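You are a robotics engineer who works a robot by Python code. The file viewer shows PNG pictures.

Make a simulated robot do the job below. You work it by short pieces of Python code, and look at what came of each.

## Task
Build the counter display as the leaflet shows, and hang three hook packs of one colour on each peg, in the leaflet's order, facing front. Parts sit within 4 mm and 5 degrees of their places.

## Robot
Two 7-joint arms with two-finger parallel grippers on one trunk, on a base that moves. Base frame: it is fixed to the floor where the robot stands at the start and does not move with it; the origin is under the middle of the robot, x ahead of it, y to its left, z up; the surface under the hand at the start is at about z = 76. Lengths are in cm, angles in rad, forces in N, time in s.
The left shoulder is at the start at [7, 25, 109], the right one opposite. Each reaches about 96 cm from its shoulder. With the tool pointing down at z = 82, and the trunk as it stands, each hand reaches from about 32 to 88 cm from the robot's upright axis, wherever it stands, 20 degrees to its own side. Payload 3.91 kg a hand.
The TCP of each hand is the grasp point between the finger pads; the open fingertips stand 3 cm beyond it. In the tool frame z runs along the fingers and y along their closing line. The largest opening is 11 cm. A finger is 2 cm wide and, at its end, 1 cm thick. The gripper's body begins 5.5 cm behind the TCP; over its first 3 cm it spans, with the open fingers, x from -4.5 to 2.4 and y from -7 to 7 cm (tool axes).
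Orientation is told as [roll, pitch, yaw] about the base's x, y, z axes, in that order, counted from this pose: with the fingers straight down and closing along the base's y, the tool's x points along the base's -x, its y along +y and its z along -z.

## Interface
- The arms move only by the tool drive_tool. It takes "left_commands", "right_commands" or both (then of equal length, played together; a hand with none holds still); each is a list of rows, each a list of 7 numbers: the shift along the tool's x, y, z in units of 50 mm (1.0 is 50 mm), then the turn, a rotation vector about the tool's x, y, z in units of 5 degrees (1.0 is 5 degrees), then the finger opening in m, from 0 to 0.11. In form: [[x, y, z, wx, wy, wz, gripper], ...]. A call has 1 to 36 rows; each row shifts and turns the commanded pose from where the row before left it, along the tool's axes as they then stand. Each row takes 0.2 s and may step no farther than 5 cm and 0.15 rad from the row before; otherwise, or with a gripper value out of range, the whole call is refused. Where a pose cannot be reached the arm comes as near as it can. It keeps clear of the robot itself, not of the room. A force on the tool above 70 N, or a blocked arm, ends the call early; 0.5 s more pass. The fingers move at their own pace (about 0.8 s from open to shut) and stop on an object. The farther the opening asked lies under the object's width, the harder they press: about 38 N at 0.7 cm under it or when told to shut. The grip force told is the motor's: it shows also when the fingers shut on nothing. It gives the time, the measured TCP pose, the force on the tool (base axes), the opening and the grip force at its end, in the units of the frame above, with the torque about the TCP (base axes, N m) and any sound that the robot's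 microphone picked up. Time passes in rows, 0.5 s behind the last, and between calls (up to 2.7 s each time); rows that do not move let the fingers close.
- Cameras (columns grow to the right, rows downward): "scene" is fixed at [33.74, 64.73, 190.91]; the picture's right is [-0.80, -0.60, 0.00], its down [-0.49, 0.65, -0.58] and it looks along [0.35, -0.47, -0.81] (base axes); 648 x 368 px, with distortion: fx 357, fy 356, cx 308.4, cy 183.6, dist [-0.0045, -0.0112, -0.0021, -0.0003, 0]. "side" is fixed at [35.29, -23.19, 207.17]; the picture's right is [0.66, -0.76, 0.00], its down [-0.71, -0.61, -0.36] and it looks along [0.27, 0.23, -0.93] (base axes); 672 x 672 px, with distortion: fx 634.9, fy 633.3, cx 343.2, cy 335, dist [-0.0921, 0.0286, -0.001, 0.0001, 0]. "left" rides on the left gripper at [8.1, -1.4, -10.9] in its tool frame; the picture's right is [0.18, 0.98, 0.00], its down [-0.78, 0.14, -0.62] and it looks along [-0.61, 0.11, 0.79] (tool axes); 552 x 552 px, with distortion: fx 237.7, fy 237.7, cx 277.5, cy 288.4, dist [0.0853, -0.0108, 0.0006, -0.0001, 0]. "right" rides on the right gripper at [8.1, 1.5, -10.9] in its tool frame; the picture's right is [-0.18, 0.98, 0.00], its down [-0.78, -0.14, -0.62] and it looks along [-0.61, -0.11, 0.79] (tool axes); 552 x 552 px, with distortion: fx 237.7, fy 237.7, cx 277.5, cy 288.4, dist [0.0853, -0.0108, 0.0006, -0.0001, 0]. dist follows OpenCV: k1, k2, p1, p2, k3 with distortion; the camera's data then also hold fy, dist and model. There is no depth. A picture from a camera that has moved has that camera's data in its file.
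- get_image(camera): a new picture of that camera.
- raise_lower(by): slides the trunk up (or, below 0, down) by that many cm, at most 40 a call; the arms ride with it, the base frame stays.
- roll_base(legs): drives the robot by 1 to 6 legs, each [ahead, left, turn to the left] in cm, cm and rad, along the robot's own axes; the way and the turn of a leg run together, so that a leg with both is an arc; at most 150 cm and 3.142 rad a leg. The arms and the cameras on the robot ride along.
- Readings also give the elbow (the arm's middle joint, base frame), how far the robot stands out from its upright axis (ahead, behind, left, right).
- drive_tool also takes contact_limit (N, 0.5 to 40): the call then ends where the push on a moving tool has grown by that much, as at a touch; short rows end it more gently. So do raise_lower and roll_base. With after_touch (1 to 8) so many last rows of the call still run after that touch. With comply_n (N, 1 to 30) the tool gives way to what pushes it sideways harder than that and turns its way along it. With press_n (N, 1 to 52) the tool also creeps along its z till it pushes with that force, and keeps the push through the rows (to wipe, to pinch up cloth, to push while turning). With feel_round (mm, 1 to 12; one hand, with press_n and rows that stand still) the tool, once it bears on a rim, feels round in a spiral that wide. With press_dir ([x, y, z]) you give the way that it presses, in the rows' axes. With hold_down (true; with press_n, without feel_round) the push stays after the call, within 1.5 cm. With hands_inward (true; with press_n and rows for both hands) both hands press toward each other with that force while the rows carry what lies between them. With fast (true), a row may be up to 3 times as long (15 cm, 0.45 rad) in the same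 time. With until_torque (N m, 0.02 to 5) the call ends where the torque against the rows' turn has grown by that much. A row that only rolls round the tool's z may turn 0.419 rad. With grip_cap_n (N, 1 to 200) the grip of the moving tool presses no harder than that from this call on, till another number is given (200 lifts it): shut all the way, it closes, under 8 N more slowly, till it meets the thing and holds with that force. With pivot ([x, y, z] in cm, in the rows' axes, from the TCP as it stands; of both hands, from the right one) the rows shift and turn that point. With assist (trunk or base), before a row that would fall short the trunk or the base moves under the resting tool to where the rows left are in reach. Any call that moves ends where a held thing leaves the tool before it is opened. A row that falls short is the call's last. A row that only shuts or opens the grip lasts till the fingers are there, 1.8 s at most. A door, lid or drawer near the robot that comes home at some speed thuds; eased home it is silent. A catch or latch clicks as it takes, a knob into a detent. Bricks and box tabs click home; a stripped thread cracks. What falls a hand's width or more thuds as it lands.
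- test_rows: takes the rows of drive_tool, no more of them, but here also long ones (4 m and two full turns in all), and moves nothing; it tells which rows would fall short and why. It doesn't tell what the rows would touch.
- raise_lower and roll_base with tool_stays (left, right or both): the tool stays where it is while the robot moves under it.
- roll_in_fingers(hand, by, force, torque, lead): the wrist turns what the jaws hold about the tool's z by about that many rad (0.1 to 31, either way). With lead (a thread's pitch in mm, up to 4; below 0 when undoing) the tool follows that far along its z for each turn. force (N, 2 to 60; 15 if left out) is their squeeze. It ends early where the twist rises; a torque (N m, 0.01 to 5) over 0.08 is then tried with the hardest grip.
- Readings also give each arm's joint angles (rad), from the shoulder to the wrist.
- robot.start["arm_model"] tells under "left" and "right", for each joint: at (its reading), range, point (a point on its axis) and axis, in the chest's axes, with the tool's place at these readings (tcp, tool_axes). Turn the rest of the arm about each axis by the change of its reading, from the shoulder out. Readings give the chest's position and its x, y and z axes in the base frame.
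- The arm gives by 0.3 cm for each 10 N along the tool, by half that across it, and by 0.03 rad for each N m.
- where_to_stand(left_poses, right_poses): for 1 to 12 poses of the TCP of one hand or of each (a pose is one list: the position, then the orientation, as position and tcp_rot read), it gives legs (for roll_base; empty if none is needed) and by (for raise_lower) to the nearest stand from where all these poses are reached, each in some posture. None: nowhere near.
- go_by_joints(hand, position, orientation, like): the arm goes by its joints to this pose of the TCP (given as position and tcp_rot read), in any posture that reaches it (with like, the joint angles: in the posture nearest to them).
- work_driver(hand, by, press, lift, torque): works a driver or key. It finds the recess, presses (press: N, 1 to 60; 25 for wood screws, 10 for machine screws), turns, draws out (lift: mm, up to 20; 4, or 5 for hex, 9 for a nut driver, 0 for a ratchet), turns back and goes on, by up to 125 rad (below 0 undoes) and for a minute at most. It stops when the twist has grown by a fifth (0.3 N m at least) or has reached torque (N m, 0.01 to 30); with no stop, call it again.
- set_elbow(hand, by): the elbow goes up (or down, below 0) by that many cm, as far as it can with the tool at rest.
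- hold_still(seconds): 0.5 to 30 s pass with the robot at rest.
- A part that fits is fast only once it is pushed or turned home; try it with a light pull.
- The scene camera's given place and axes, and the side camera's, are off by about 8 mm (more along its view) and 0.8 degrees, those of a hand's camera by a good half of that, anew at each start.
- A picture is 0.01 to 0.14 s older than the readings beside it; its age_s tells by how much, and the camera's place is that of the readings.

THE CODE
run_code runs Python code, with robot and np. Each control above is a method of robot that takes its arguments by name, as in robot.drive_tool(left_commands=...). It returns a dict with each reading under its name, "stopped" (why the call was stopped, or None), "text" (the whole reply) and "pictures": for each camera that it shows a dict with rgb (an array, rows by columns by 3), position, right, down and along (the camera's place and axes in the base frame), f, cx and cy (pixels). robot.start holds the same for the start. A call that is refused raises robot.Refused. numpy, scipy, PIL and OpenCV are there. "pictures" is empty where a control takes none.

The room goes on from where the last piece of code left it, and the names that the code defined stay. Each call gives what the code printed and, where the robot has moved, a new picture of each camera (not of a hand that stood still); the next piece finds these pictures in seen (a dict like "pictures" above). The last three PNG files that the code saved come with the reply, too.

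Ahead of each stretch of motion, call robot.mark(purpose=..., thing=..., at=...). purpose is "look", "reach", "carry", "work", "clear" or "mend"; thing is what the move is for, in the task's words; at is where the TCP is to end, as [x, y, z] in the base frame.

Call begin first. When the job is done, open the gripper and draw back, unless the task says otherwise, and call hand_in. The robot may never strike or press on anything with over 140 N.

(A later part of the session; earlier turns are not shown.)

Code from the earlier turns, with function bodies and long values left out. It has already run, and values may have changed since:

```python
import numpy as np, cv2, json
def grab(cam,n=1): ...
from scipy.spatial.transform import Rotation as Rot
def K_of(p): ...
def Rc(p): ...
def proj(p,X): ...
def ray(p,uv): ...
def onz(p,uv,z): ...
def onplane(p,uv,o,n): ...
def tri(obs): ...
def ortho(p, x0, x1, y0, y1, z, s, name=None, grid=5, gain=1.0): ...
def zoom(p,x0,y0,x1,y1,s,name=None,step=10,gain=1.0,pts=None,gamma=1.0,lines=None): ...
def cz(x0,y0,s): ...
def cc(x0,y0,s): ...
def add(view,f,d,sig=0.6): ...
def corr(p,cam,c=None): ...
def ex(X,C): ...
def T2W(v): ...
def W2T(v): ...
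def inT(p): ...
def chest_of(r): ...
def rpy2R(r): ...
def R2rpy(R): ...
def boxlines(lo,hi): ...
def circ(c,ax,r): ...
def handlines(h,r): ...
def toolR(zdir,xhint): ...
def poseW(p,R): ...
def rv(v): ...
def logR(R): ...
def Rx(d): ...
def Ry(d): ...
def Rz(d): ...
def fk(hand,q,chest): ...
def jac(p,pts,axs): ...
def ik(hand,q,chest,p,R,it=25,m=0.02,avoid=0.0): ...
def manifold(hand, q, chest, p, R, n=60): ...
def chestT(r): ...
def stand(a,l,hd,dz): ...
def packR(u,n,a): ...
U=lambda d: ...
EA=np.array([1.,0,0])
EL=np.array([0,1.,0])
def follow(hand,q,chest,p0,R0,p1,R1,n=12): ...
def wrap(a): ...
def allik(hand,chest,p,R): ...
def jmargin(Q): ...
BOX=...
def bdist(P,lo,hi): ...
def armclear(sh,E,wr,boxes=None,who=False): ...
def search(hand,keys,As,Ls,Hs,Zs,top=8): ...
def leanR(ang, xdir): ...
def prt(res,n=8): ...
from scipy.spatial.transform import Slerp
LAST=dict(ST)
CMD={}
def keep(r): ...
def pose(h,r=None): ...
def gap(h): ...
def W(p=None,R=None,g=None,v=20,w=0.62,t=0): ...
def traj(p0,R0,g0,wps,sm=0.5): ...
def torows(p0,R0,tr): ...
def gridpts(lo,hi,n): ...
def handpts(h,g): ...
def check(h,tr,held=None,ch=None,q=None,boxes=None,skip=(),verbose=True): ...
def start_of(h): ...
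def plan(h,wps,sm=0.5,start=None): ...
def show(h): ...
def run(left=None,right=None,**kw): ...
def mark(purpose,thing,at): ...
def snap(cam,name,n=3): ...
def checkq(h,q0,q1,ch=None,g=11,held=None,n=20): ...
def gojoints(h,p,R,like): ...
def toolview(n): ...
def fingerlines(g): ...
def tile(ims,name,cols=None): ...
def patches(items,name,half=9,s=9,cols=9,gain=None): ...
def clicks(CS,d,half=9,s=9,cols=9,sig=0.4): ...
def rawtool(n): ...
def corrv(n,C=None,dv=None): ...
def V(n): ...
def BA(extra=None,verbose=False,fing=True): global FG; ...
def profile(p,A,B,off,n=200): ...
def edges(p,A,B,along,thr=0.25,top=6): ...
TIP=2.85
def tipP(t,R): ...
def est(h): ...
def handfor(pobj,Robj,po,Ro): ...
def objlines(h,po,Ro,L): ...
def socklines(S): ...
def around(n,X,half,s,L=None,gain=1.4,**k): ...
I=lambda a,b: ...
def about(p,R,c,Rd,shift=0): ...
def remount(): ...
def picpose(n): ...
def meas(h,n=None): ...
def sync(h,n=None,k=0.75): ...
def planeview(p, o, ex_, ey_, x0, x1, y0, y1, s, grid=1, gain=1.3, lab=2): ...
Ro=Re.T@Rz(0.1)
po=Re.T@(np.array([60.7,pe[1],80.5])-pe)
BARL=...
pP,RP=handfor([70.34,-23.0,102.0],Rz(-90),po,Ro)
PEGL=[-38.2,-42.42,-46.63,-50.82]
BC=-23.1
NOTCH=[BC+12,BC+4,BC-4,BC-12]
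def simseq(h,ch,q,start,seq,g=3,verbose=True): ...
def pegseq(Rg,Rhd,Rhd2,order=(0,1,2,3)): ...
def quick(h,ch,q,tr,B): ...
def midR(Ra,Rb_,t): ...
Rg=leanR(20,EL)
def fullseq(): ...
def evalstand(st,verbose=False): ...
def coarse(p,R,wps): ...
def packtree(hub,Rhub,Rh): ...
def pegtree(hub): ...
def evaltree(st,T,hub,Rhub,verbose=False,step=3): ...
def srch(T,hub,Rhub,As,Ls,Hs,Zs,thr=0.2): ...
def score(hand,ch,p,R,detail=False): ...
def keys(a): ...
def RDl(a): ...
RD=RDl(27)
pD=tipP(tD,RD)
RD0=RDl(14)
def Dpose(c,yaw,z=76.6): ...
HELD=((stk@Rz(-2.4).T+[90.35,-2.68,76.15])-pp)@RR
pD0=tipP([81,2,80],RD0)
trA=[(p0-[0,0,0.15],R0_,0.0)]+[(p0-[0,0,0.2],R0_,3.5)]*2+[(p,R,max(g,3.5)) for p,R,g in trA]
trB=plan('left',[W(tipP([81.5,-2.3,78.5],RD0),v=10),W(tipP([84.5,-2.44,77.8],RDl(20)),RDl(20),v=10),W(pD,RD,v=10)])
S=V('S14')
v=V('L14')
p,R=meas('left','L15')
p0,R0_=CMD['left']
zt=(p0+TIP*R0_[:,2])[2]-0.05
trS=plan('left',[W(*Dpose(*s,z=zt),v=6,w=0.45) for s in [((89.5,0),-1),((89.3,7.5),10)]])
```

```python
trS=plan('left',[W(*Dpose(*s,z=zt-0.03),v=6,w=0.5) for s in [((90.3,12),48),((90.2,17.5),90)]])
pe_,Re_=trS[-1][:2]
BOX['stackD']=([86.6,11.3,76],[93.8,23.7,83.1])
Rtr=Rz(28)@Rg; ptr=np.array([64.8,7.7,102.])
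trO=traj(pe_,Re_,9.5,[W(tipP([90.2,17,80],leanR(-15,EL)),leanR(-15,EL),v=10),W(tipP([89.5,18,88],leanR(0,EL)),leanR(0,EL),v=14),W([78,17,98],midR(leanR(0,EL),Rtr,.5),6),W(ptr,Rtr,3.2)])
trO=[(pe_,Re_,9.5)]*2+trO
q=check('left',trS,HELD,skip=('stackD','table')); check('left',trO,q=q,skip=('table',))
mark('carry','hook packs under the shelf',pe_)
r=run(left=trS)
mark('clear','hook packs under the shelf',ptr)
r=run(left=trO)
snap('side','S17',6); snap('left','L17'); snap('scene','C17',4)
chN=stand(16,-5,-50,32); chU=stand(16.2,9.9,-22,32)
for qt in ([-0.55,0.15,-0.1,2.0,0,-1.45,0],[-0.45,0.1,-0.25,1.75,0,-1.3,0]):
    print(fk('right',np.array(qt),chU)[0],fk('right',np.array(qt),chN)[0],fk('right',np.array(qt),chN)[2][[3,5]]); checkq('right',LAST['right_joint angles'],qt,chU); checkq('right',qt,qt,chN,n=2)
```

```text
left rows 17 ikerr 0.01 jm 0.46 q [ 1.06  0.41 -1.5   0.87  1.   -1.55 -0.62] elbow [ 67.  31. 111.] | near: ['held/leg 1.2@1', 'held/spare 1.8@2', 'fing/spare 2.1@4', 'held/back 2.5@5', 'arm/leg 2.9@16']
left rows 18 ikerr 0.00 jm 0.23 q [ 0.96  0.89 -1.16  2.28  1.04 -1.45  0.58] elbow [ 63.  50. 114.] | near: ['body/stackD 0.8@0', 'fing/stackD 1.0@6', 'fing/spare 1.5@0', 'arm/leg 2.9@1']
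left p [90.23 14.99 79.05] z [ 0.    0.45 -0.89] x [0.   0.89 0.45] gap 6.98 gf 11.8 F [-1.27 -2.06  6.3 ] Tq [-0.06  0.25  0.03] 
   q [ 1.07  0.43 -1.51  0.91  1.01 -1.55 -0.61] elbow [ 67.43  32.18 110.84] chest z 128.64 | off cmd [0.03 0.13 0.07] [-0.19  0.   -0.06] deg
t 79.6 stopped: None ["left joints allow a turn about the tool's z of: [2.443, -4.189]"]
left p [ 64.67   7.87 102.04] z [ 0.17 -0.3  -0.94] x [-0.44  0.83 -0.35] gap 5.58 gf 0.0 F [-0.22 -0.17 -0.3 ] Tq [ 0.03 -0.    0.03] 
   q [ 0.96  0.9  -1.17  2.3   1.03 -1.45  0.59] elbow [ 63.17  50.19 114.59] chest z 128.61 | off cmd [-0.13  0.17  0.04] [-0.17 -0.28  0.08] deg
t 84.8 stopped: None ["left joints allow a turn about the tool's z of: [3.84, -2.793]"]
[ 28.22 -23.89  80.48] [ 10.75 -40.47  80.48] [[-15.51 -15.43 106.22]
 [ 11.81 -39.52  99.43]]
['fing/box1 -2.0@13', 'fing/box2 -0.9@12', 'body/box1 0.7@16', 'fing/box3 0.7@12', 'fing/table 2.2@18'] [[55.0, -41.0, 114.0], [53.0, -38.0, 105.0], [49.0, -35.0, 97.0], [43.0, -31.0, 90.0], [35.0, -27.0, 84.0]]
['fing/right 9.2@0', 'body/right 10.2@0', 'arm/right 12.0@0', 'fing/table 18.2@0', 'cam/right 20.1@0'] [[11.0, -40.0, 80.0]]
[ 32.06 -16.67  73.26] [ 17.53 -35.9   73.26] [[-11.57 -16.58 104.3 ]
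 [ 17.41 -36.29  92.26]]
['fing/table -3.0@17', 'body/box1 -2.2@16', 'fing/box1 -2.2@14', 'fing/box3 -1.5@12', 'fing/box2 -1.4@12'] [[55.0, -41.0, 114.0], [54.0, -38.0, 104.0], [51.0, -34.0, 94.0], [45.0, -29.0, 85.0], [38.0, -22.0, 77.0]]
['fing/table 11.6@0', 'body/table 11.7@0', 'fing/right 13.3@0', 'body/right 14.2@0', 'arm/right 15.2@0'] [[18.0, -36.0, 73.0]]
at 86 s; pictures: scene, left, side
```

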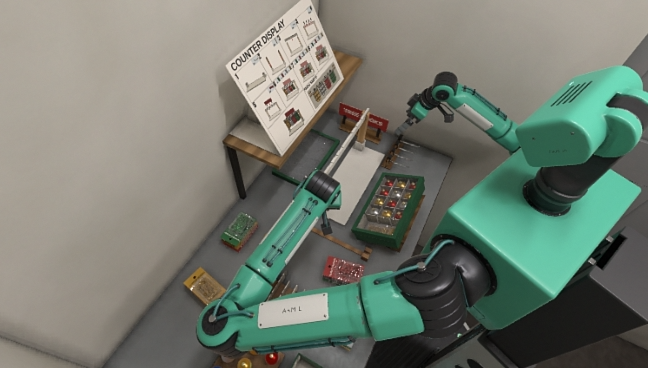

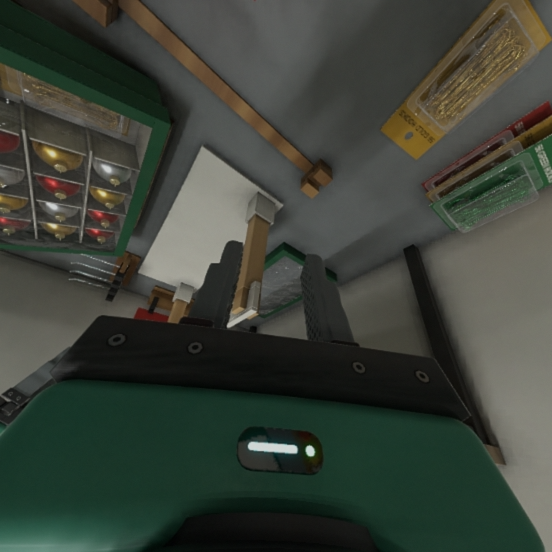

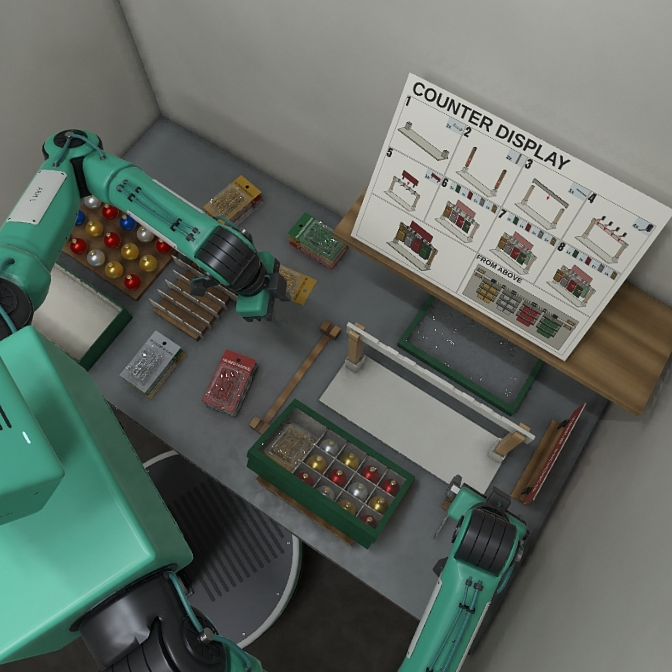

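```python
_traj0=traj
def traj(p0,R0,g0,wps,sm=0.5):
    dt=0.02; Ts=[0]; Ps=[p0]; Rs=[R0]; Gs=[g0]
    for w in wps:
        p=Ps[-1] if w['p'] is None else w['p']; R=Rs[-1] if w['R'] is None else w['R']; g=Gs[-1] if w['g'] is None else w['g']
        T=max(np.linalg.norm(p-Ps[-1])/w['v'],np.linalg.norm(logR(R@Rs[-1].T))/w['w'],w['t'],0.02)
        Ts.append(Ts[-1]+T); Ps.append(p); Rs.append(R); Gs.append(g)
    n=int(np.ceil((Ts[-1]+sm)/0.2-1e-6)); k=(n*0.2-sm)/Ts[-1]; Ts=np.array(Ts)*k; Ps=np.array(Ps); sl=Slerp(Ts,Rot.from_matrix(Rs)); out=[]
    off=np.linspace(0,sm,15); wt=np.hanning(17)[1:-1]; wt/=wt.sum()
    for i in range(1,n+1):
        t=np.clip(i*0.2-off,0,Ts[-1]); j=min(len(Ts)-1,max(1,int(np.searchsorted(Ts,i*0.2-sm/2))))
        out.append((np.array([wt@np.interp(t,Ts,Ps[:,c]) for c in range(3)]),sl(t).mean(wt).as_matrix(),float(Gs[j])))
    return out
qt=np.array([-0.55,0.25,-0.25,2.25,0,-1.6,0])
print(fk('right',qt,chU)[0],fk('right',qt,chN)[0],fk('right',qt,chN)[2][[3,5]]); checkq('right',LAST['right_joint angles'],qt,chU)
for t in np.linspace(0,1,5):
    ch=stand(16.2+(16-16.2)*t,9.9+(-5-9.9)*t,-22-28*t,32); checkq('right',qt,qt,ch,n=2); checkq('left',LAST['left_joint angles'],LAST['left_joint angles'],ch,n=2)
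```

```text
[ 30.28 -20.47  89.19] [ 14.17 -38.42  89.19] [[-18.09 -18.02 106.85]
 [ 13.93 -36.62 108.11]]
['fing/box1 -0.2@14', 'fing/box2 2.1@13', 'arm/right 3.4@0', 'fing/box3 4.9@12', 'body/box1 6.8@17'] [[55.0, -41.0, 114.0], [52.0, -37.0, 106.0], [47.0, -32.0, 99.0], [42.0, -28.0, 94.0], [35.0, -23.0, 91.0]]
['fing/box1 6.8@0', 'body/box1 7.1@0', 'fing/table 9.9@0', 'body/box2 10.9@0', 'fing/box2 11.3@0'] [[30.0, -20.0, 89.0]]
['fing/shelf 9.1@0', 'fing/leaf1 11.6@0', 'fing/leaf2 14.0@0', 'body/leaf1 15.5@0', 'body/shelf 15.9@0'] [[65.0, 8.0, 115.0]]
['body/box1 9.5@0', 'fing/box1 9.8@0', 'fing/table 11.1@0', 'body/box2 13.8@0', 'fing/box2 14.3@0'] [[26.0, -26.0, 89.0]]
['fing/shelf 8.9@0', 'fing/leaf1 9.7@0', 'fing/leaf2 12.3@0', 'body/leaf1 13.8@0', 'fing/xbar 14.7@0'] [[64.0, -2.0, 115.0]]
['body/box1 12.7@0', 'fing/table 13.0@0', 'fing/box1 13.1@0', 'body/box2 17.1@0', 'fing/box2 17.6@0'] [[22.0, -30.0, 89.0]]
['fing/shelf 10.2@0', 'fing/leaf1 10.9@0', 'fing/leaf2 13.6@0', 'fing/xbar 14.2@0', 'body/leaf1 14.8@0'] [[63.0, -11.0, 115.0]]
['fing/right 14.2@0', 'fing/table 15.5@0', 'body/right 16.1@0', 'fing/box1 16.4@0', 'body/box1 16.6@0'] [[18.0, -35.0, 89.0]]
['arm/leaf2 11.5@0', 'fing/shelf 12.3@0', 'fing/leaf1 12.9@0', 'fing/xbar 14.5@0', 'fing/leaf2 15.6@0'] [[61.0, -20.0, 115.0]]
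['fing/right 10.7@0', 'body/right 12.4@0', 'arm/right 14.9@0', 'fing/table 18.4@0', 'fing/box1 20.1@0'] [[14.0, -38.0, 89.0]]
['arm/leaf2 5.0@0', 'fing/shelf 15.0@0', 'fing/xbar 15.2@0', 'fing/leaf1 15.7@0', 'fing/postR 18.0@0'] [[58.0, -29.0, 115.0]]
at 86 s; pictures: none, as the robot has not moved
```

```python
for qt in ([-0.45,0.3,-0.3,2.36,0,-1.6,0],[-0.35,0.3,-0.35,2.33,0,-1.7,0],[-0.35,0.3,-0.45,2.3,0.2,-1.6,0],[-0.3,0.35,-0.4,2.35,0.3,-1.75,0.1]):
    qt=np.array(qt); print(qt,fk('right',qt,chU)[0],fk('right',qt,chN)[0],fk('right',qt,chN)[2][5],'wrist in chest',fk('right',qt,(np.zeros(3),np.eye(3)))[2][5]); checkq('right',LAST['right_joint angles'],qt,chU); checkq('right',qt,qt,chN,n=2)
```

```text
[-0.45  0.3  -0.3   2.36  0.   -1.6   0.  ] [ 35.71 -21.26  95.25] [ 18.6  -41.67  95.25] [ 15.59 -37.52 113.54] wrist in chest [ 24.65 -21.22 -27.51]
['fing/box1 2.6@17', 'arm/right 3.4@0', 'fing/box2 4.8@16', 'fing/box3 7.3@14', 'fing/right 7.8@0'] [[55.0, -41.0, 114.0], [52.0, -36.0, 107.0], [49.0, -32.0, 102.0], [44.0, -28.0, 98.0], [39.0, -24.0, 96.0]]
['fing/right 7.2@0', 'body/right 9.9@0', 'arm/right 14.0@0', 'fing/box1 17.5@0', 'cam/right 18.8@0'] [[19.0, -42.0, 95.0]]
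[-0.35  0.3  -0.35  2.33  0.   -1.7   0.  ] [ 37.73 -21.18  95.77] [ 20.42 -42.55  95.77] [ 18.17 -38.53 114.2 ] wrist in chest [ 27.08 -19.89 -26.85]
['fing/box1 2.7@18', 'arm/right 3.4@0', 'fing/box2 4.7@17', 'fing/box3 7.1@15', 'fing/right 7.8@0'] [[55.0, -41.0, 114.0], [52.0, -37.0, 107.0], [49.0, -32.0, 103.0], [45.0, -28.0, 99.0], [41.0, -24.0, 97.0]]
['fing/right 6.3@0', 'body/right 9.0@0', 'arm/right 13.0@0', 'fing/box1 16.5@0', 'cam/right 17.7@0'] [[20.0, -43.0, 96.0]]
[-0.35  0.3  -0.45  2.3   0.2  -1.6   0.  ] [ 38.26 -13.21  94.46] [ 24.63 -35.76  94.46] [ 19.53 -35.95 112.76] wrist in chest [ 25.98 -17.19 -28.29]
['fing/box1 1.4@19', 'fing/box2 3.2@18', 'arm/right 3.4@0', 'fing/box3 5.4@16', 'fing/right 7.8@0'] [[55.0, -41.0, 114.0], [53.0, -35.0, 107.0], [49.0, -29.0, 101.0], [45.0, -23.0, 97.0], [41.0, -17.0, 95.0]]
['fing/box1 10.8@0', 'fing/right 12.9@0', 'body/right 14.4@0', 'fing/box2 15.3@0', 'arm/right 15.5@0'] [[25.0, -36.0, 94.0]]
[-0.3   0.35 -0.4   2.35  0.3  -1.75  0.1 ] [ 37.25 -16.02  96.81] [ 22.42 -37.77  96.81] [ 18.69 -38.51 115.43] wrist in chest [ 27.4  -19.48 -25.62]
['arm/right 3.4@0', 'fing/box1 3.8@19', 'fing/box2 5.6@17', 'fing/right 7.8@0', 'fing/box3 7.9@16'] [[55.0, -41.0, 114.0], [52.0, -36.0, 108.0], [49.0, -30.0, 103.0], [45.0, -25.0, 100.0], [40.0, -20.0, 98.0]]
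['fing/right 10.8@0', 'body/right 12.1@0', 'arm/right 13.0@0', 'fing/box1 13.6@0', 'fing/box2 18.1@0'] [[22.0, -38.0, 97.0]]
at 86 s; pictures: none, as the robot has not moved
```

```python
qt=np.array([-0.38,0.35,-0.35,2.36,0.2,-1.74,0.05]); checkq('right',LAST['right_joint angles'],qt,chU)
mark('reach','pegs',[58,-29,114])
r=keep(robot.raise_lower(by=12)); CMD.clear(); print(r['stopped'],r['chest position'])
pt,Rt,_,_=fk('right',qt,chestT(LAST))
mark('clear','right arm, for the drive to the pegs',pt)
gojoints('right',pt,Rt,qt)
ok=True
for t in np.linspace(0,1,3):
    ch=stand(16.2,9.9+(-5-9.9)*t,-22-28*t,32); checkq('right',LAST['right_joint angles'],LAST['right_joint angles'],ch,n=2)
```

```text
['arm/right 3.4@0', 'fing/box1 3.6@18', 'fing/box2 5.7@16', 'fing/right 7.8@0', 'fing/box3 8.1@14'] [[55.0, -41.0, 114.0], [52.0, -36.0, 107.0], [48.0, -31.0, 102.0], [43.0, -26.0, 99.0], [39.0, -22.0, 96.0]]
None [14.68, 11.59, 140.45]
right p [ 34.69 -18.47  94.92] z [ 0.13  0.04 -0.99] x [-0.99 -0.09 -0.13] gap 11.01 gf 0.0 F [ 1.32  0.84 -0.4 ] Tq [ 0.01 -0.    0.02] 
   q [-0.38  0.37 -0.36  2.36  0.21 -1.73  0.07] elbow [ -3.51 -24.56 105.3 ] chest z 140.61 | off cmd [ 0.09  0.04 -0.  ] [-0.05  0.11  0.3 ] deg
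t 90.2 None t: 90.2
['fing/box1 3.7@0', 'fing/box2 7.5@0', 'fing/box3 10.8@0', 'body/box1 12.0@0', 'fing/box4 14.2@0'] [[35.0, -18.0, 96.0]]
['fing/box1 9.5@0', 'fing/box2 14.0@0', 'body/box1 14.7@0', 'fing/table 17.3@0', 'fing/box3 17.3@0'] [[27.0, -30.0, 96.0]]
['fing/right 10.1@0', 'body/right 11.7@0', 'arm/right 13.3@0', 'fing/box1 16.2@0', 'cam/right 19.7@0'] [[19.0, -39.0, 96.0]]
at 90 s; pictures: scene, right, left, side
```

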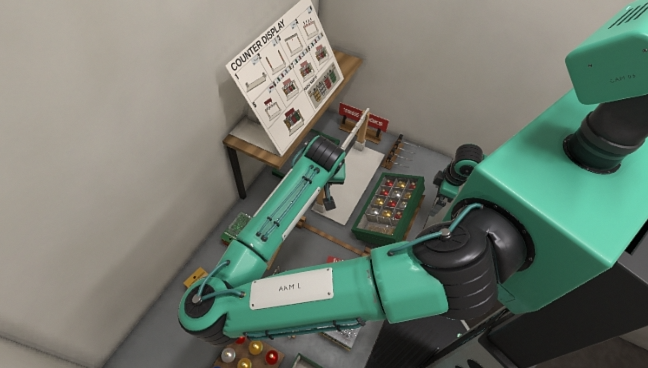

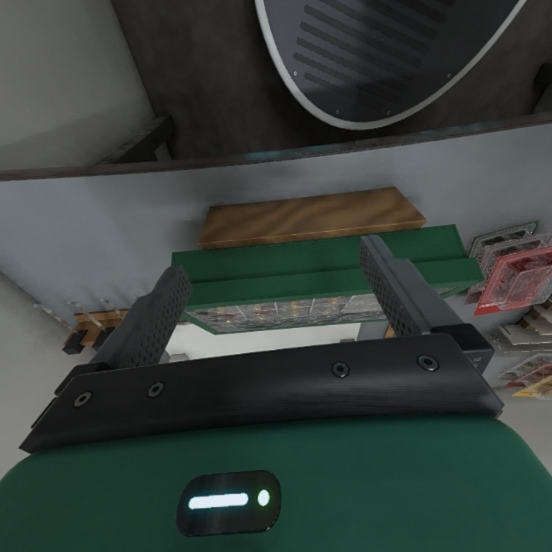

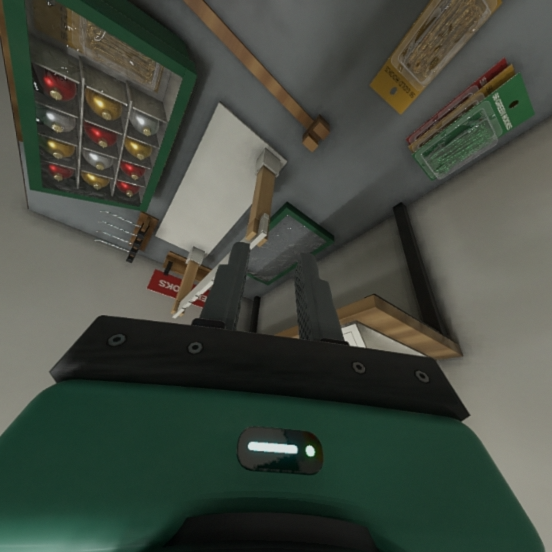

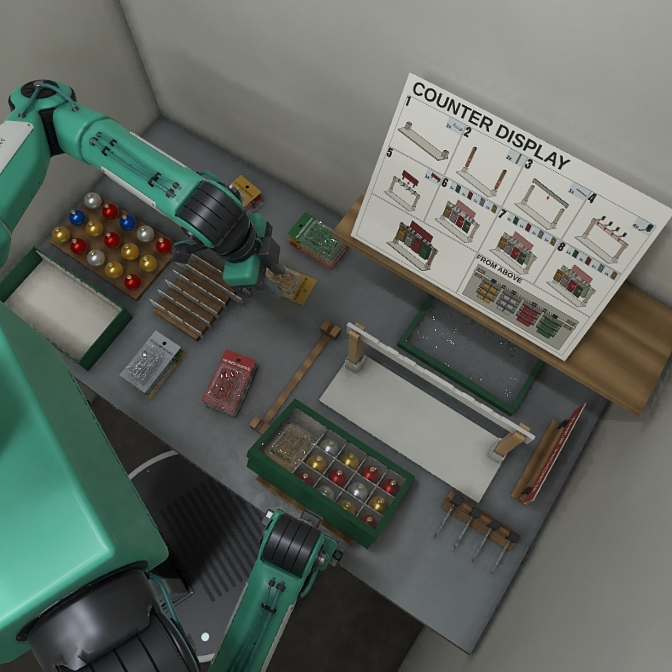

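```python
snap('side','S18',6); snap('left','L18')
mark('reach','pegs',[58,-29,114])
r=keep(robot.roll_base(legs=[[8.95,-12.3,-0.49]])); CMD.clear(); print(r['stopped'],r['robot x, y, heading']); print(chestT(LAST)); show('left'); show('right')
snap('left','L19'); snap('side','S19',6); snap('right','R19'); sync('left','L19')
v=V('L19')
CS=patches([('L19',k) for k in ['g1_fl','g1_bl','g2_fl','g3_fl','g4_fl','g4_bl','b_fr','lid_fr','hd_n']],'a.png')
```

```text
None [16.35, -3.19, -0.749]
(array([ 15.93,  -5.55, 140.71]), array([[ 0.64,  0.77,  0.  ],
       [-0.77,  0.64, -0.  ],
       [-0.  ,  0.  ,  1.  ]]))
left p [ 58.05 -30.17 113.81] z [ 0.   -0.35 -0.94] x [-0.    0.94 -0.35] gap 3.23 gf 0.0 F [ 0.16 -0.32  0.  ] Tq [0.   0.01 0.02] 
   q [ 0.97  0.91 -1.18  2.3   1.04 -1.44  0.59] elbow [ 76.72   7.84 126.52] chest z 140.71 
right p [ 19.13 -39.34  94.98] z [ 0.13 -0.03 -0.99] x [-0.91  0.39 -0.13] gap 11.01 gf 0.2 F [-0.66  0.38 -0.3 ] Tq [-0.   -0.01 -0.01] 
   q [-0.38  0.37 -0.36  2.36  0.21 -1.73  0.07] elbow [-17.49 -26.36 105.13] chest z 140.71
at 92 s; pictures: scene, right, left, side, a.png
```

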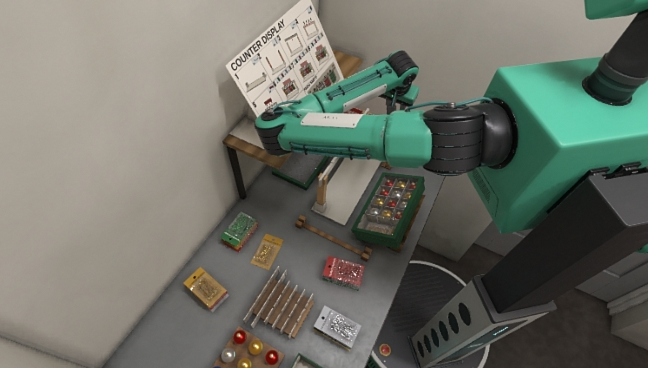

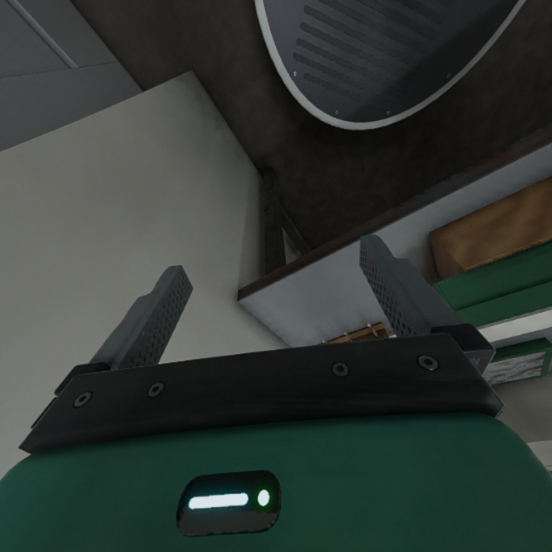

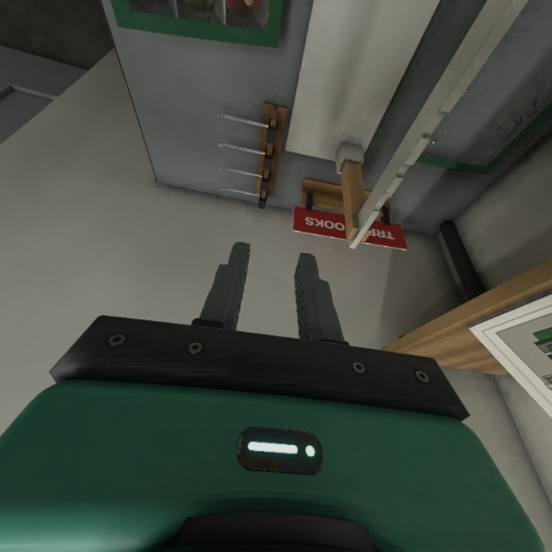

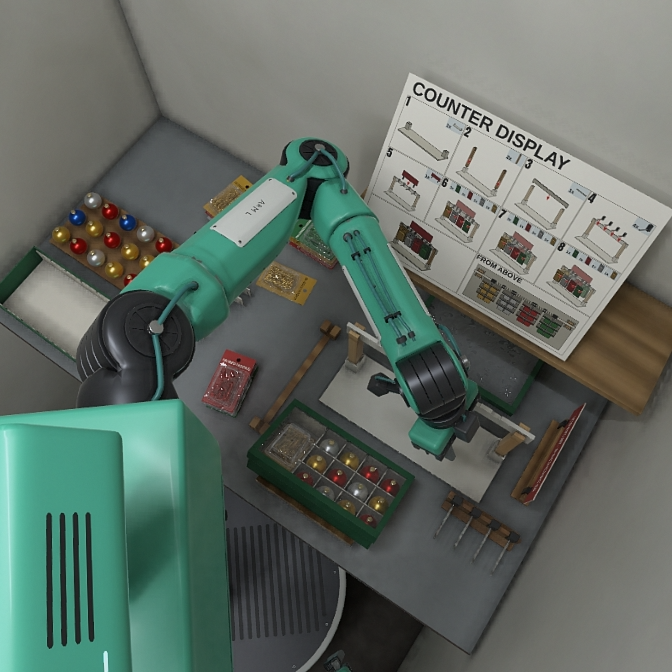

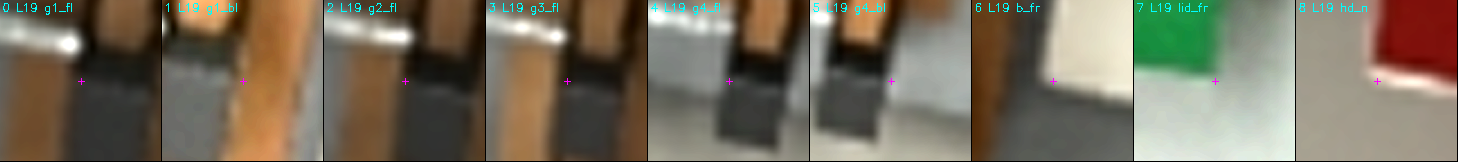

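```python
BOX['rack']=([54.6,-52.6,76],[58.7,-36.4,81.1]); BOX['rhand']=([12,-47,88],[25,-31,118])
PEGPTS=np.vstack([gridpts([-.7,-.83,-3.45],[.7,.83,0],(2,2,2)),np.linspace([0,0,-2.7],[-8.5,0,-2.0],8)])
PEGLINES=boxlines([-.68,-.82,-1.1],[.68,.82,0])+boxlines([-.68,-.82,-3.45],[-.46,.82,-1.1])+boxlines([.46,-.82,-3.45],[.68,.82,-1.1])
BARA=70.3
def pegpick(i,first=False):
    global po,Ro,HELD,pgp
    top=np.array([56.62,PEGL[i],82.2]); pgp=tipP(top+[0,-0.3,-1.65],Rg); Ro=Rg.T.copy(); po=Rg.T@(top-pgp); HELD=PEGPTS@Ro.T+po
    p0,R0_=start_of('left')
    wps=[] if first else [W(p0+[0,0.6,4],g=3.2,v=12),W([60,(p0[1]+PEGL[i])/2-2,104]),W([55.3,PEGL[i]+1.2,96])]
    tr=plan('left',wps+[W(pgp+[0,0.5,6],Rg,3.2),W(pgp+[0,0,2],v=12),W(pgp,v=6)])
    if not first: tr=[(p0,R0_,3.2)]*2+tr
    return tr+[(pgp,Rg,0)]*3
def pegcarry(j,start=None):
    global pP,RP
    pP,RP=handfor([BARA,NOTCH[j],101.45],np.eye(3),po,Ro)
    return plan('left',[W(pgp+[0,0,3.5],Rg,0,v=8),W([55.3,pgp[1]+1,96]),W([58,pgp[1]+3,104]),W(pP+[-2,-1,2]),W(pP,v=8)],start=start)
tr=pegpick(0,True); q=check('left',tr); tr2=pegcarry(0,(pgp,Rg)); check('left',tr2,HELD,q=q)
mark('reach','peg 1',pgp)
r=run(left=tr,grip_cap_n=200); snap('left','L20'); assert 1.1<gap('left')<1.6
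mark('carry','peg 1',pP)
r=run(left=pegcarry(0)); snap('left','L21'); sync('left','L21'); snap('side','S21',4)
XB=[l@Rz(-90).T+[BARA,BC,97.4] for l in BARL]
def pegview(n,j,name='a.png'):
    L=objlines('left',po,Ro,PEGLINES)+[np.linspace([BARA+s*.4,NOTCH[j]+y,z],[BARA+s*.4,NOTCH[j]+y2,z],3) for s in(-1,1) for y,y2,z in((.95,3,97.4),(-.95,.95,97),(-.95,-3,97.4))]
    tile([around(n,[BARA,NOTCH[j],98.6],(40,55),8,gain=1.5,gamma=.8),around(n,[BARA,NOTCH[j],98.6],(40,55),8,L,gain=1.5,gamma=.8)],name)
pegview('L21',0)
```

```text
left rows 16 ikerr 0.01 jm 0.23 q [ 0.66  0.57 -1.4   1.6   0.63 -0.95  0.46] elbow [ 68.   2. 114.] | near: ['fing/rack -1.0@13']
left rows 18 ikerr 0.00 jm 0.23 q [ 0.65  1.52 -1.29  2.21  1.07 -0.75  0.13] elbow [ 72.  29. 138.] | near: ['held/rack -1.4@0', 'fing/rack -0.9@0', 'held/xbar 0.5@17', 'fing/xbar 1.8@17', 'held/table 2.8@0', 'arm/leaf1 2.9@6']
left p [ 56.66 -37.54  83.24] z [-0.   -0.34 -0.94] x [-0.    0.94 -0.34] gap 1.35 gf 37.8 F [-0.42 -0.15  0.  ] Tq [0.01 0.02 0.06] 
   q [ 0.65  0.57 -1.4   1.61  0.62 -0.95  0.46] elbow [ 68.42   2.17 113.35] chest z 140.7 | off cmd [ 0.04 -0.02  0.01] [0.06 0.05 0.04] deg
t 96.7 stopped: None ["left joints allow a turn about the tool's z of: [4.538, -3.491]"]
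left p [ 70.41 -10.32 102.38] z [-0.   -0.34 -0.94] x [-0.    0.94 -0.34] gap 1.35 gf 37.9 F [0.25 0.37 0.2 ] Tq [-0.01 -0.01  0.02] 
   q [ 0.62  1.52 -1.25  2.22  1.06 -0.76  0.14] elbow [ 71.89  28.78 137.95] chest z 140.53 | off cmd [ 0.11  0.1  -0.1 ] [-0.11  0.16  0.06] deg
t 101.1 stopped: None ["left joints allow a turn about the tool's z of: [3.142, -2.793]"]
at 101 s; pictures: scene, left, side, a.png
```

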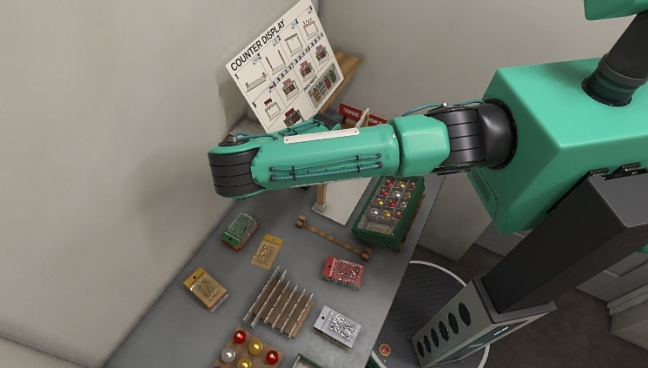

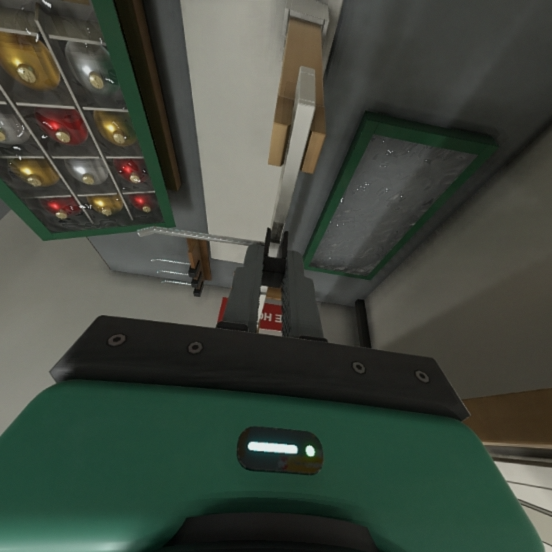

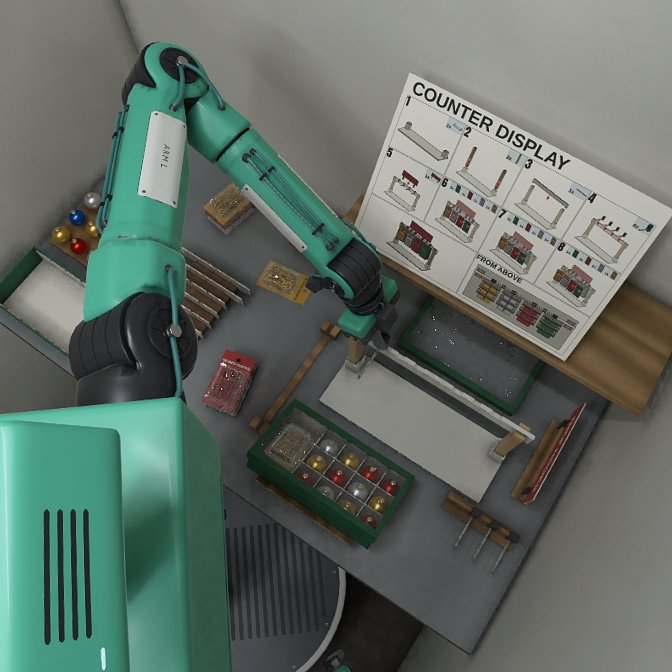

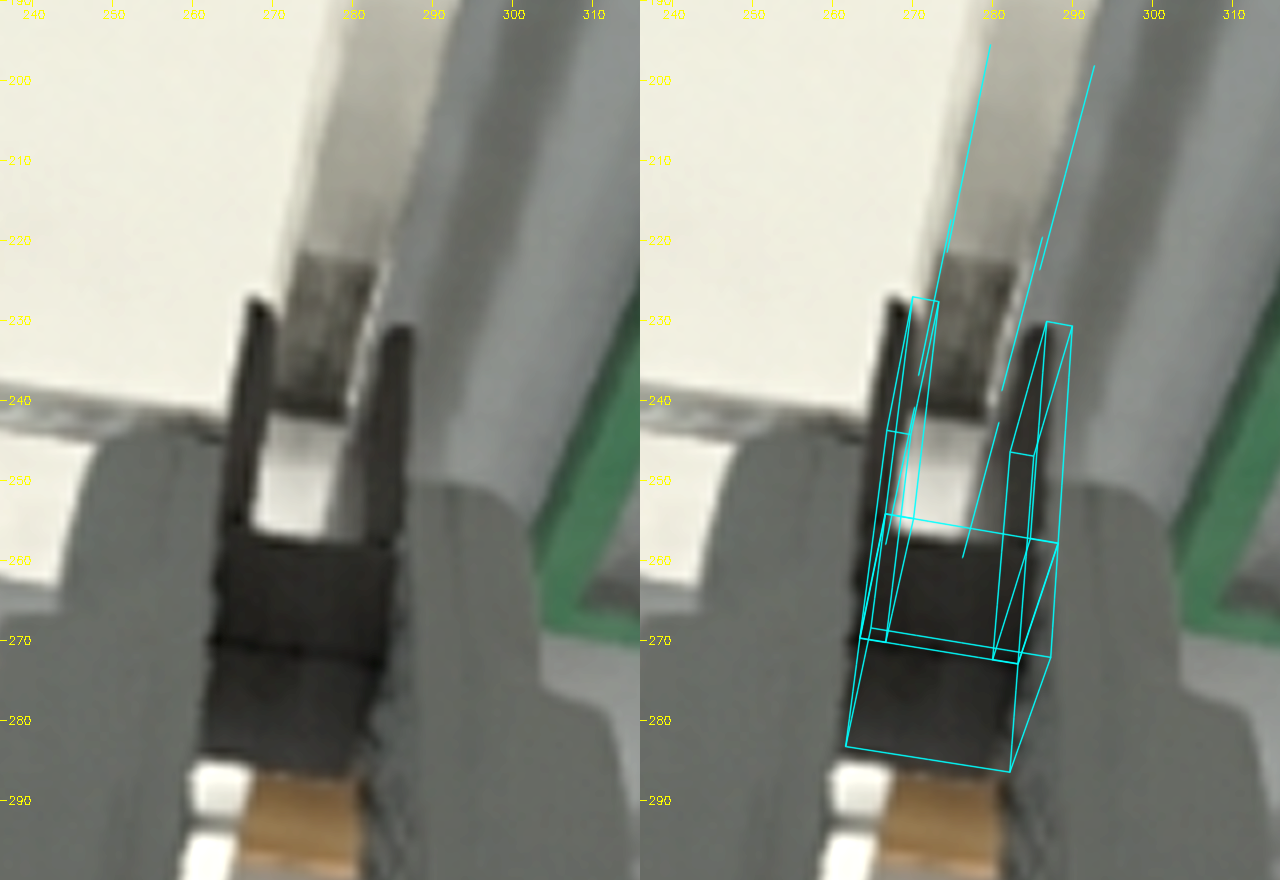

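```python
def pegmeas(n,j):
    v=V(n); p,R=picpose(n); top=R@po+p; ls=top[1]+0.82; zb=top[2]-3.45
    print('model top',top)
    print('clip a',[edges(v,[69,ls,zb+dz],[71.8,ls,zb+dz],[0,0,.12],top=4,thr=.15) for dz in (0.5,1.0)])
    print('clip z',edges(v,[top[0]-.66,ls,zb-.6],[top[0]-.66,ls,zb+.6],[.04,0,0],top=1),edges(v,[top[0]-.2,ls,zb+1.8],[top[0]-.2,ls,zb+3.9],[.15,0,0],top=2,thr=.05))
    print('bar a',[edges(v,[69.3,NOTCH[j]+d,97.4],[71.3,NOTCH[j]+d,97.4],[0,.25,0],top=3,thr=.15) for d in (1.4,2.2,3.0)],'floor',edges(v,[69.6,NOTCH[j]+.1,97],[71.0,NOTCH[j]+.1,97],[0,.1,0],top=3))
    print('notch l',edges(v,[70.25,NOTCH[j]-1.6,97.4],[70.25,NOTCH[j]+2,97.4],[.15,0,0],top=3,thr=.15))
pegmeas('L21',0)
```

```text
model top [ 70.18 -11.09 101.37]
clip a [[(69.45, -1.0), (70.4, 0.41), (70.51, -0.37), (70.59, -0.28)], [(69.43, -1.0), (70.38, 0.55), (70.47, -0.45), (70.91, 0.29)]]
clip z [(97.89, -1.0)] [(99.73, 0.08), (100.35, -1.0)]
bar a [[(69.66, -0.83), (69.83, -1.0), (70.57, -0.47)], [(69.67, -0.73), (69.83, -1.0), (70.6, -0.62)], [(69.68, -0.59), (69.83, -0.72), (70.59, -1.0)]] floor [(69.83, -1.0), (70.57, 0.8), (70.67, -0.42)]
notch l [(-12.65, -0.27), (-12.16, -1.0), (-10.15, 0.54)]
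at 101 s; pictures: none, as the robot has not moved
```

```python
def pegdown(da,dl,name):
    p1=CMD['left'][0]+[da,dl,0]; R1_=CMD['left'][1]
    mark('carry',name,p1-[0,0,3.3])
    r=run(left=plan('left',[W(p1-[0,0,0.3],R1_,t=0.4),W(p1-[0,0,3.9],v=2.5)],sm=0.3),contact_limit=7)
    snap('left','Lx'); d=p1[2]-meas('left','Lx')[0][2]; print('went down',d); sync('left','Lx'); return d
pegdown(0.08,-0.05,'peg 1')
tile([around('Lx',[BARA,NOTCH[0],96.6],(40,55),8,gain=1.5,gamma=.8)],'a.png')
```

```text
left p [ 70.41 -10.52  99.63] z [-0.   -0.34 -0.94] x [-0.    0.94 -0.34] gap 1.35 gf 38.2 F [-0.66  1.19  1.7 ] Tq [-0.02  0.   -0.02] 
   q [ 0.58  1.48 -1.27  2.17  1.01 -0.72  0.15] elbow [ 72.03  27.95 136.49] chest z 140.53 
t 103.7 stopped: stopped in row 10 (left hand): the force on the tool changed by as much as was asked; the commanded pose now lies on the row's line, as far along as the tool got ["left joints allow a turn about the tool's z of: [3.142, -2.793]", "stopped in row 10 (left hand): the force on the tool changed by as much as was asked; the commanded pose now lies on the row's line, as far along as the tool got"]
went down 2.7854941807497937
at 104 s; pictures: scene, left, side, a.png
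```

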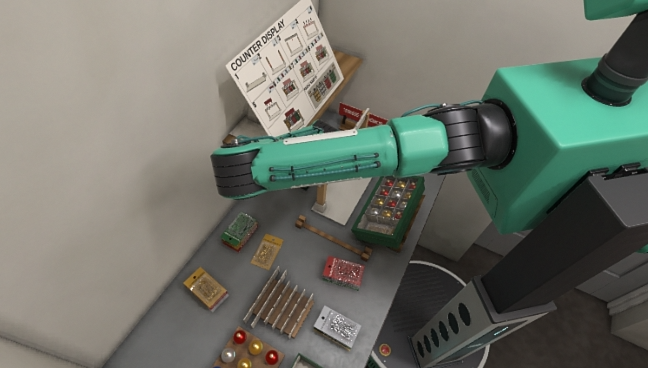

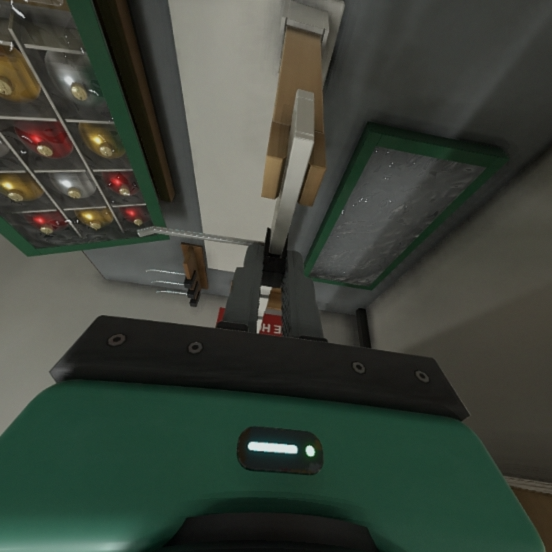

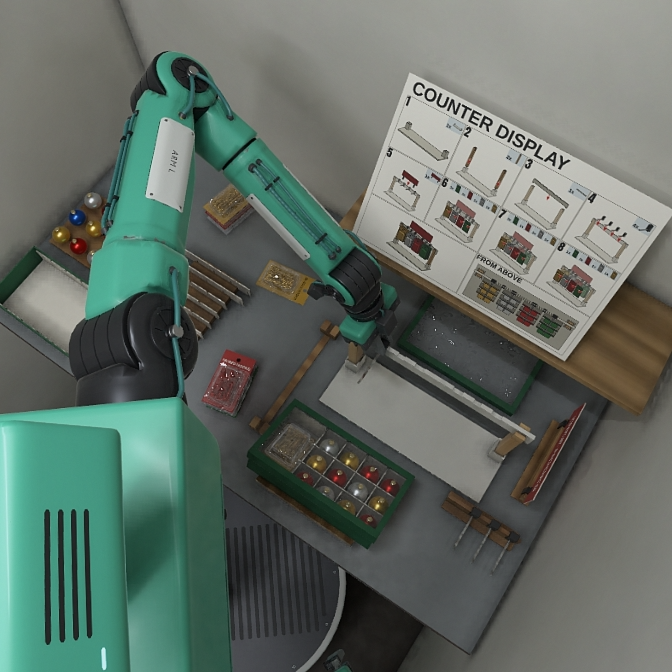

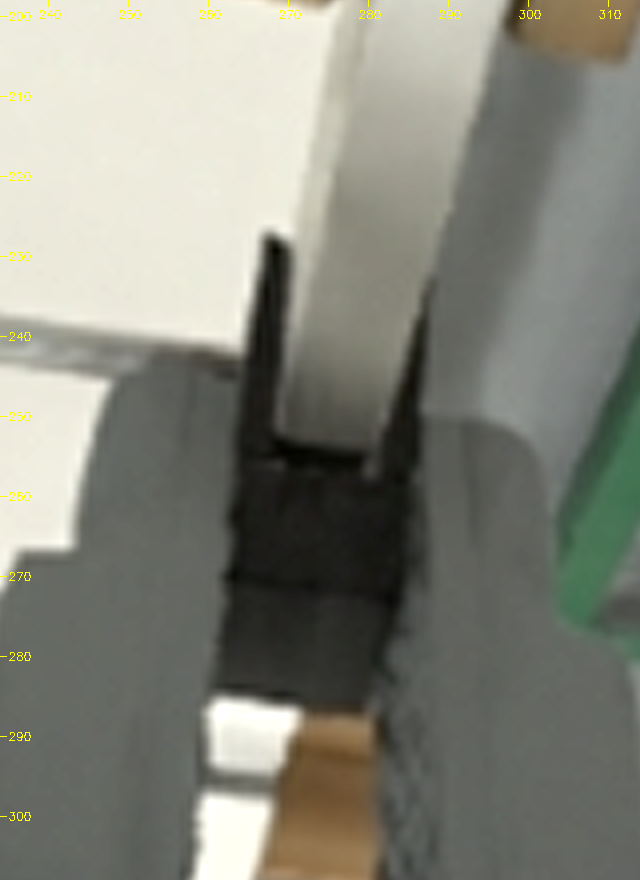

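```python
snap('side','S22',10); S=V('S22'); v=V('Lx'); p,R=picpose('Lx'); top=R@po+p; print('model top',top)
print('rod l',[edges(S,[a,-12.2,96.0],[a,-10.2,96.0],[.6,0,0],top=3,thr=.3) for a in (63,65)])
print('notches',edges(S,[70.3,-44,97.4],[70.3,-13,97.4],[.15,0,0],top=14,thr=.06))
print('Lx rim',edges(v,[70.25,-11,97.4],[70.25,-9,97.4],[.15,0,0],top=3,thr=.1),'bar end',edges(v,[70.25,-4.5,97.4],[70.25,-2.5,97.4],[.15,0,0],top=2,thr=.1))
print('L21 end',edges(V('L21'),[70.25,-4.5,97.4],[70.25,-2.5,97.4],[.15,0,0],top=2,thr=.1), V('L21')['position']-v['position'])
tile([planeview(S,[0,0,96.0],-EL,EA,4,18,59,73,50,gain=1.4),zoom(V('L20'),235,195,315,305,6.3,gain=1.8,gamma=.7),zoom(v,235,195,315,305,6.3,gain=1.8,gamma=.6)],'a.png')
```

```text
model top [ 70.3  -11.13  98.59]
rod l [[(-11.48, -1.0), (-11.1, 0.56), (-11.08, 0.56)], [(-11.48, -1.0)]]
notches [(-43.77, 0.16), (-42.83, 1.0), (-36.31, -0.18), (-34.68, -0.21), (-34.13, 0.36), (-31.96, -0.21), (-30.4, 0.25), (-28.23, -0.22), (-26.52, -0.25), (-26.05, 0.28), (-18.44, -0.18), (-18.05, 0.4), (-14.71, -0.17), (-14.4, 0.16)]
Lx rim [(-10.47, -0.29), (-10.19, 1.0), (-9.32, 0.25)] bar end [(-3.5, -1.0), (-3.31, -0.73)]
L21 end [(-3.52, -1.0), (-3.35, -0.56)] [-0.11  0.04  2.77]
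at 104 s; pictures: none, as the robot has not moved
```

```python
p1=CMD['left'][0]+[0,0.14,0.03]
mark('mend','peg 1',p1-[0,0,0.5])
r=run(left=plan('left',[W(p1,t=0.3),W(p1-[0,0,1.0],v=1.2)],sm=0.2),contact_limit=10)
snap('left','Ly'); print('went down',p1[2]-meas('left','Ly')[0][2]); sync('left','Ly')
tile([zoom(V('Lx'),235,195,315,305,6.3,gain=1.8,gamma=.6),zoom(V('Ly'),235,195,315,305,6.3,gain=1.8,gamma=.6)],'a.png')
```

```text
left p [ 70.38 -10.43  99.3 ] z [-0.   -0.34 -0.94] x [-0.    0.94 -0.34] gap 1.35 gf 37.7 F [-0.15  0.42  1.2 ] Tq [ 0.    0.   -0.04] 
   q [ 0.57  1.47 -1.27  2.16  1.   -0.72  0.15] elbow [ 72.28  28.13 136.16] chest z 140.52 
t 105.7 stopped: stopped in row 7 (left hand): the force on the tool changed by as much as was asked; the commanded pose now lies on the row's line, as far along as the tool got ["left joints allow a turn about the tool's z of: [3.142, -2.793]", "stopped in row 7 (left hand): the force on the tool changed by as much as was asked; the commanded pose now lies on the row's line, as far along as the tool got"]
went down 0.408197367519179
at 106 s; pictures: scene, left, side, a.png
```

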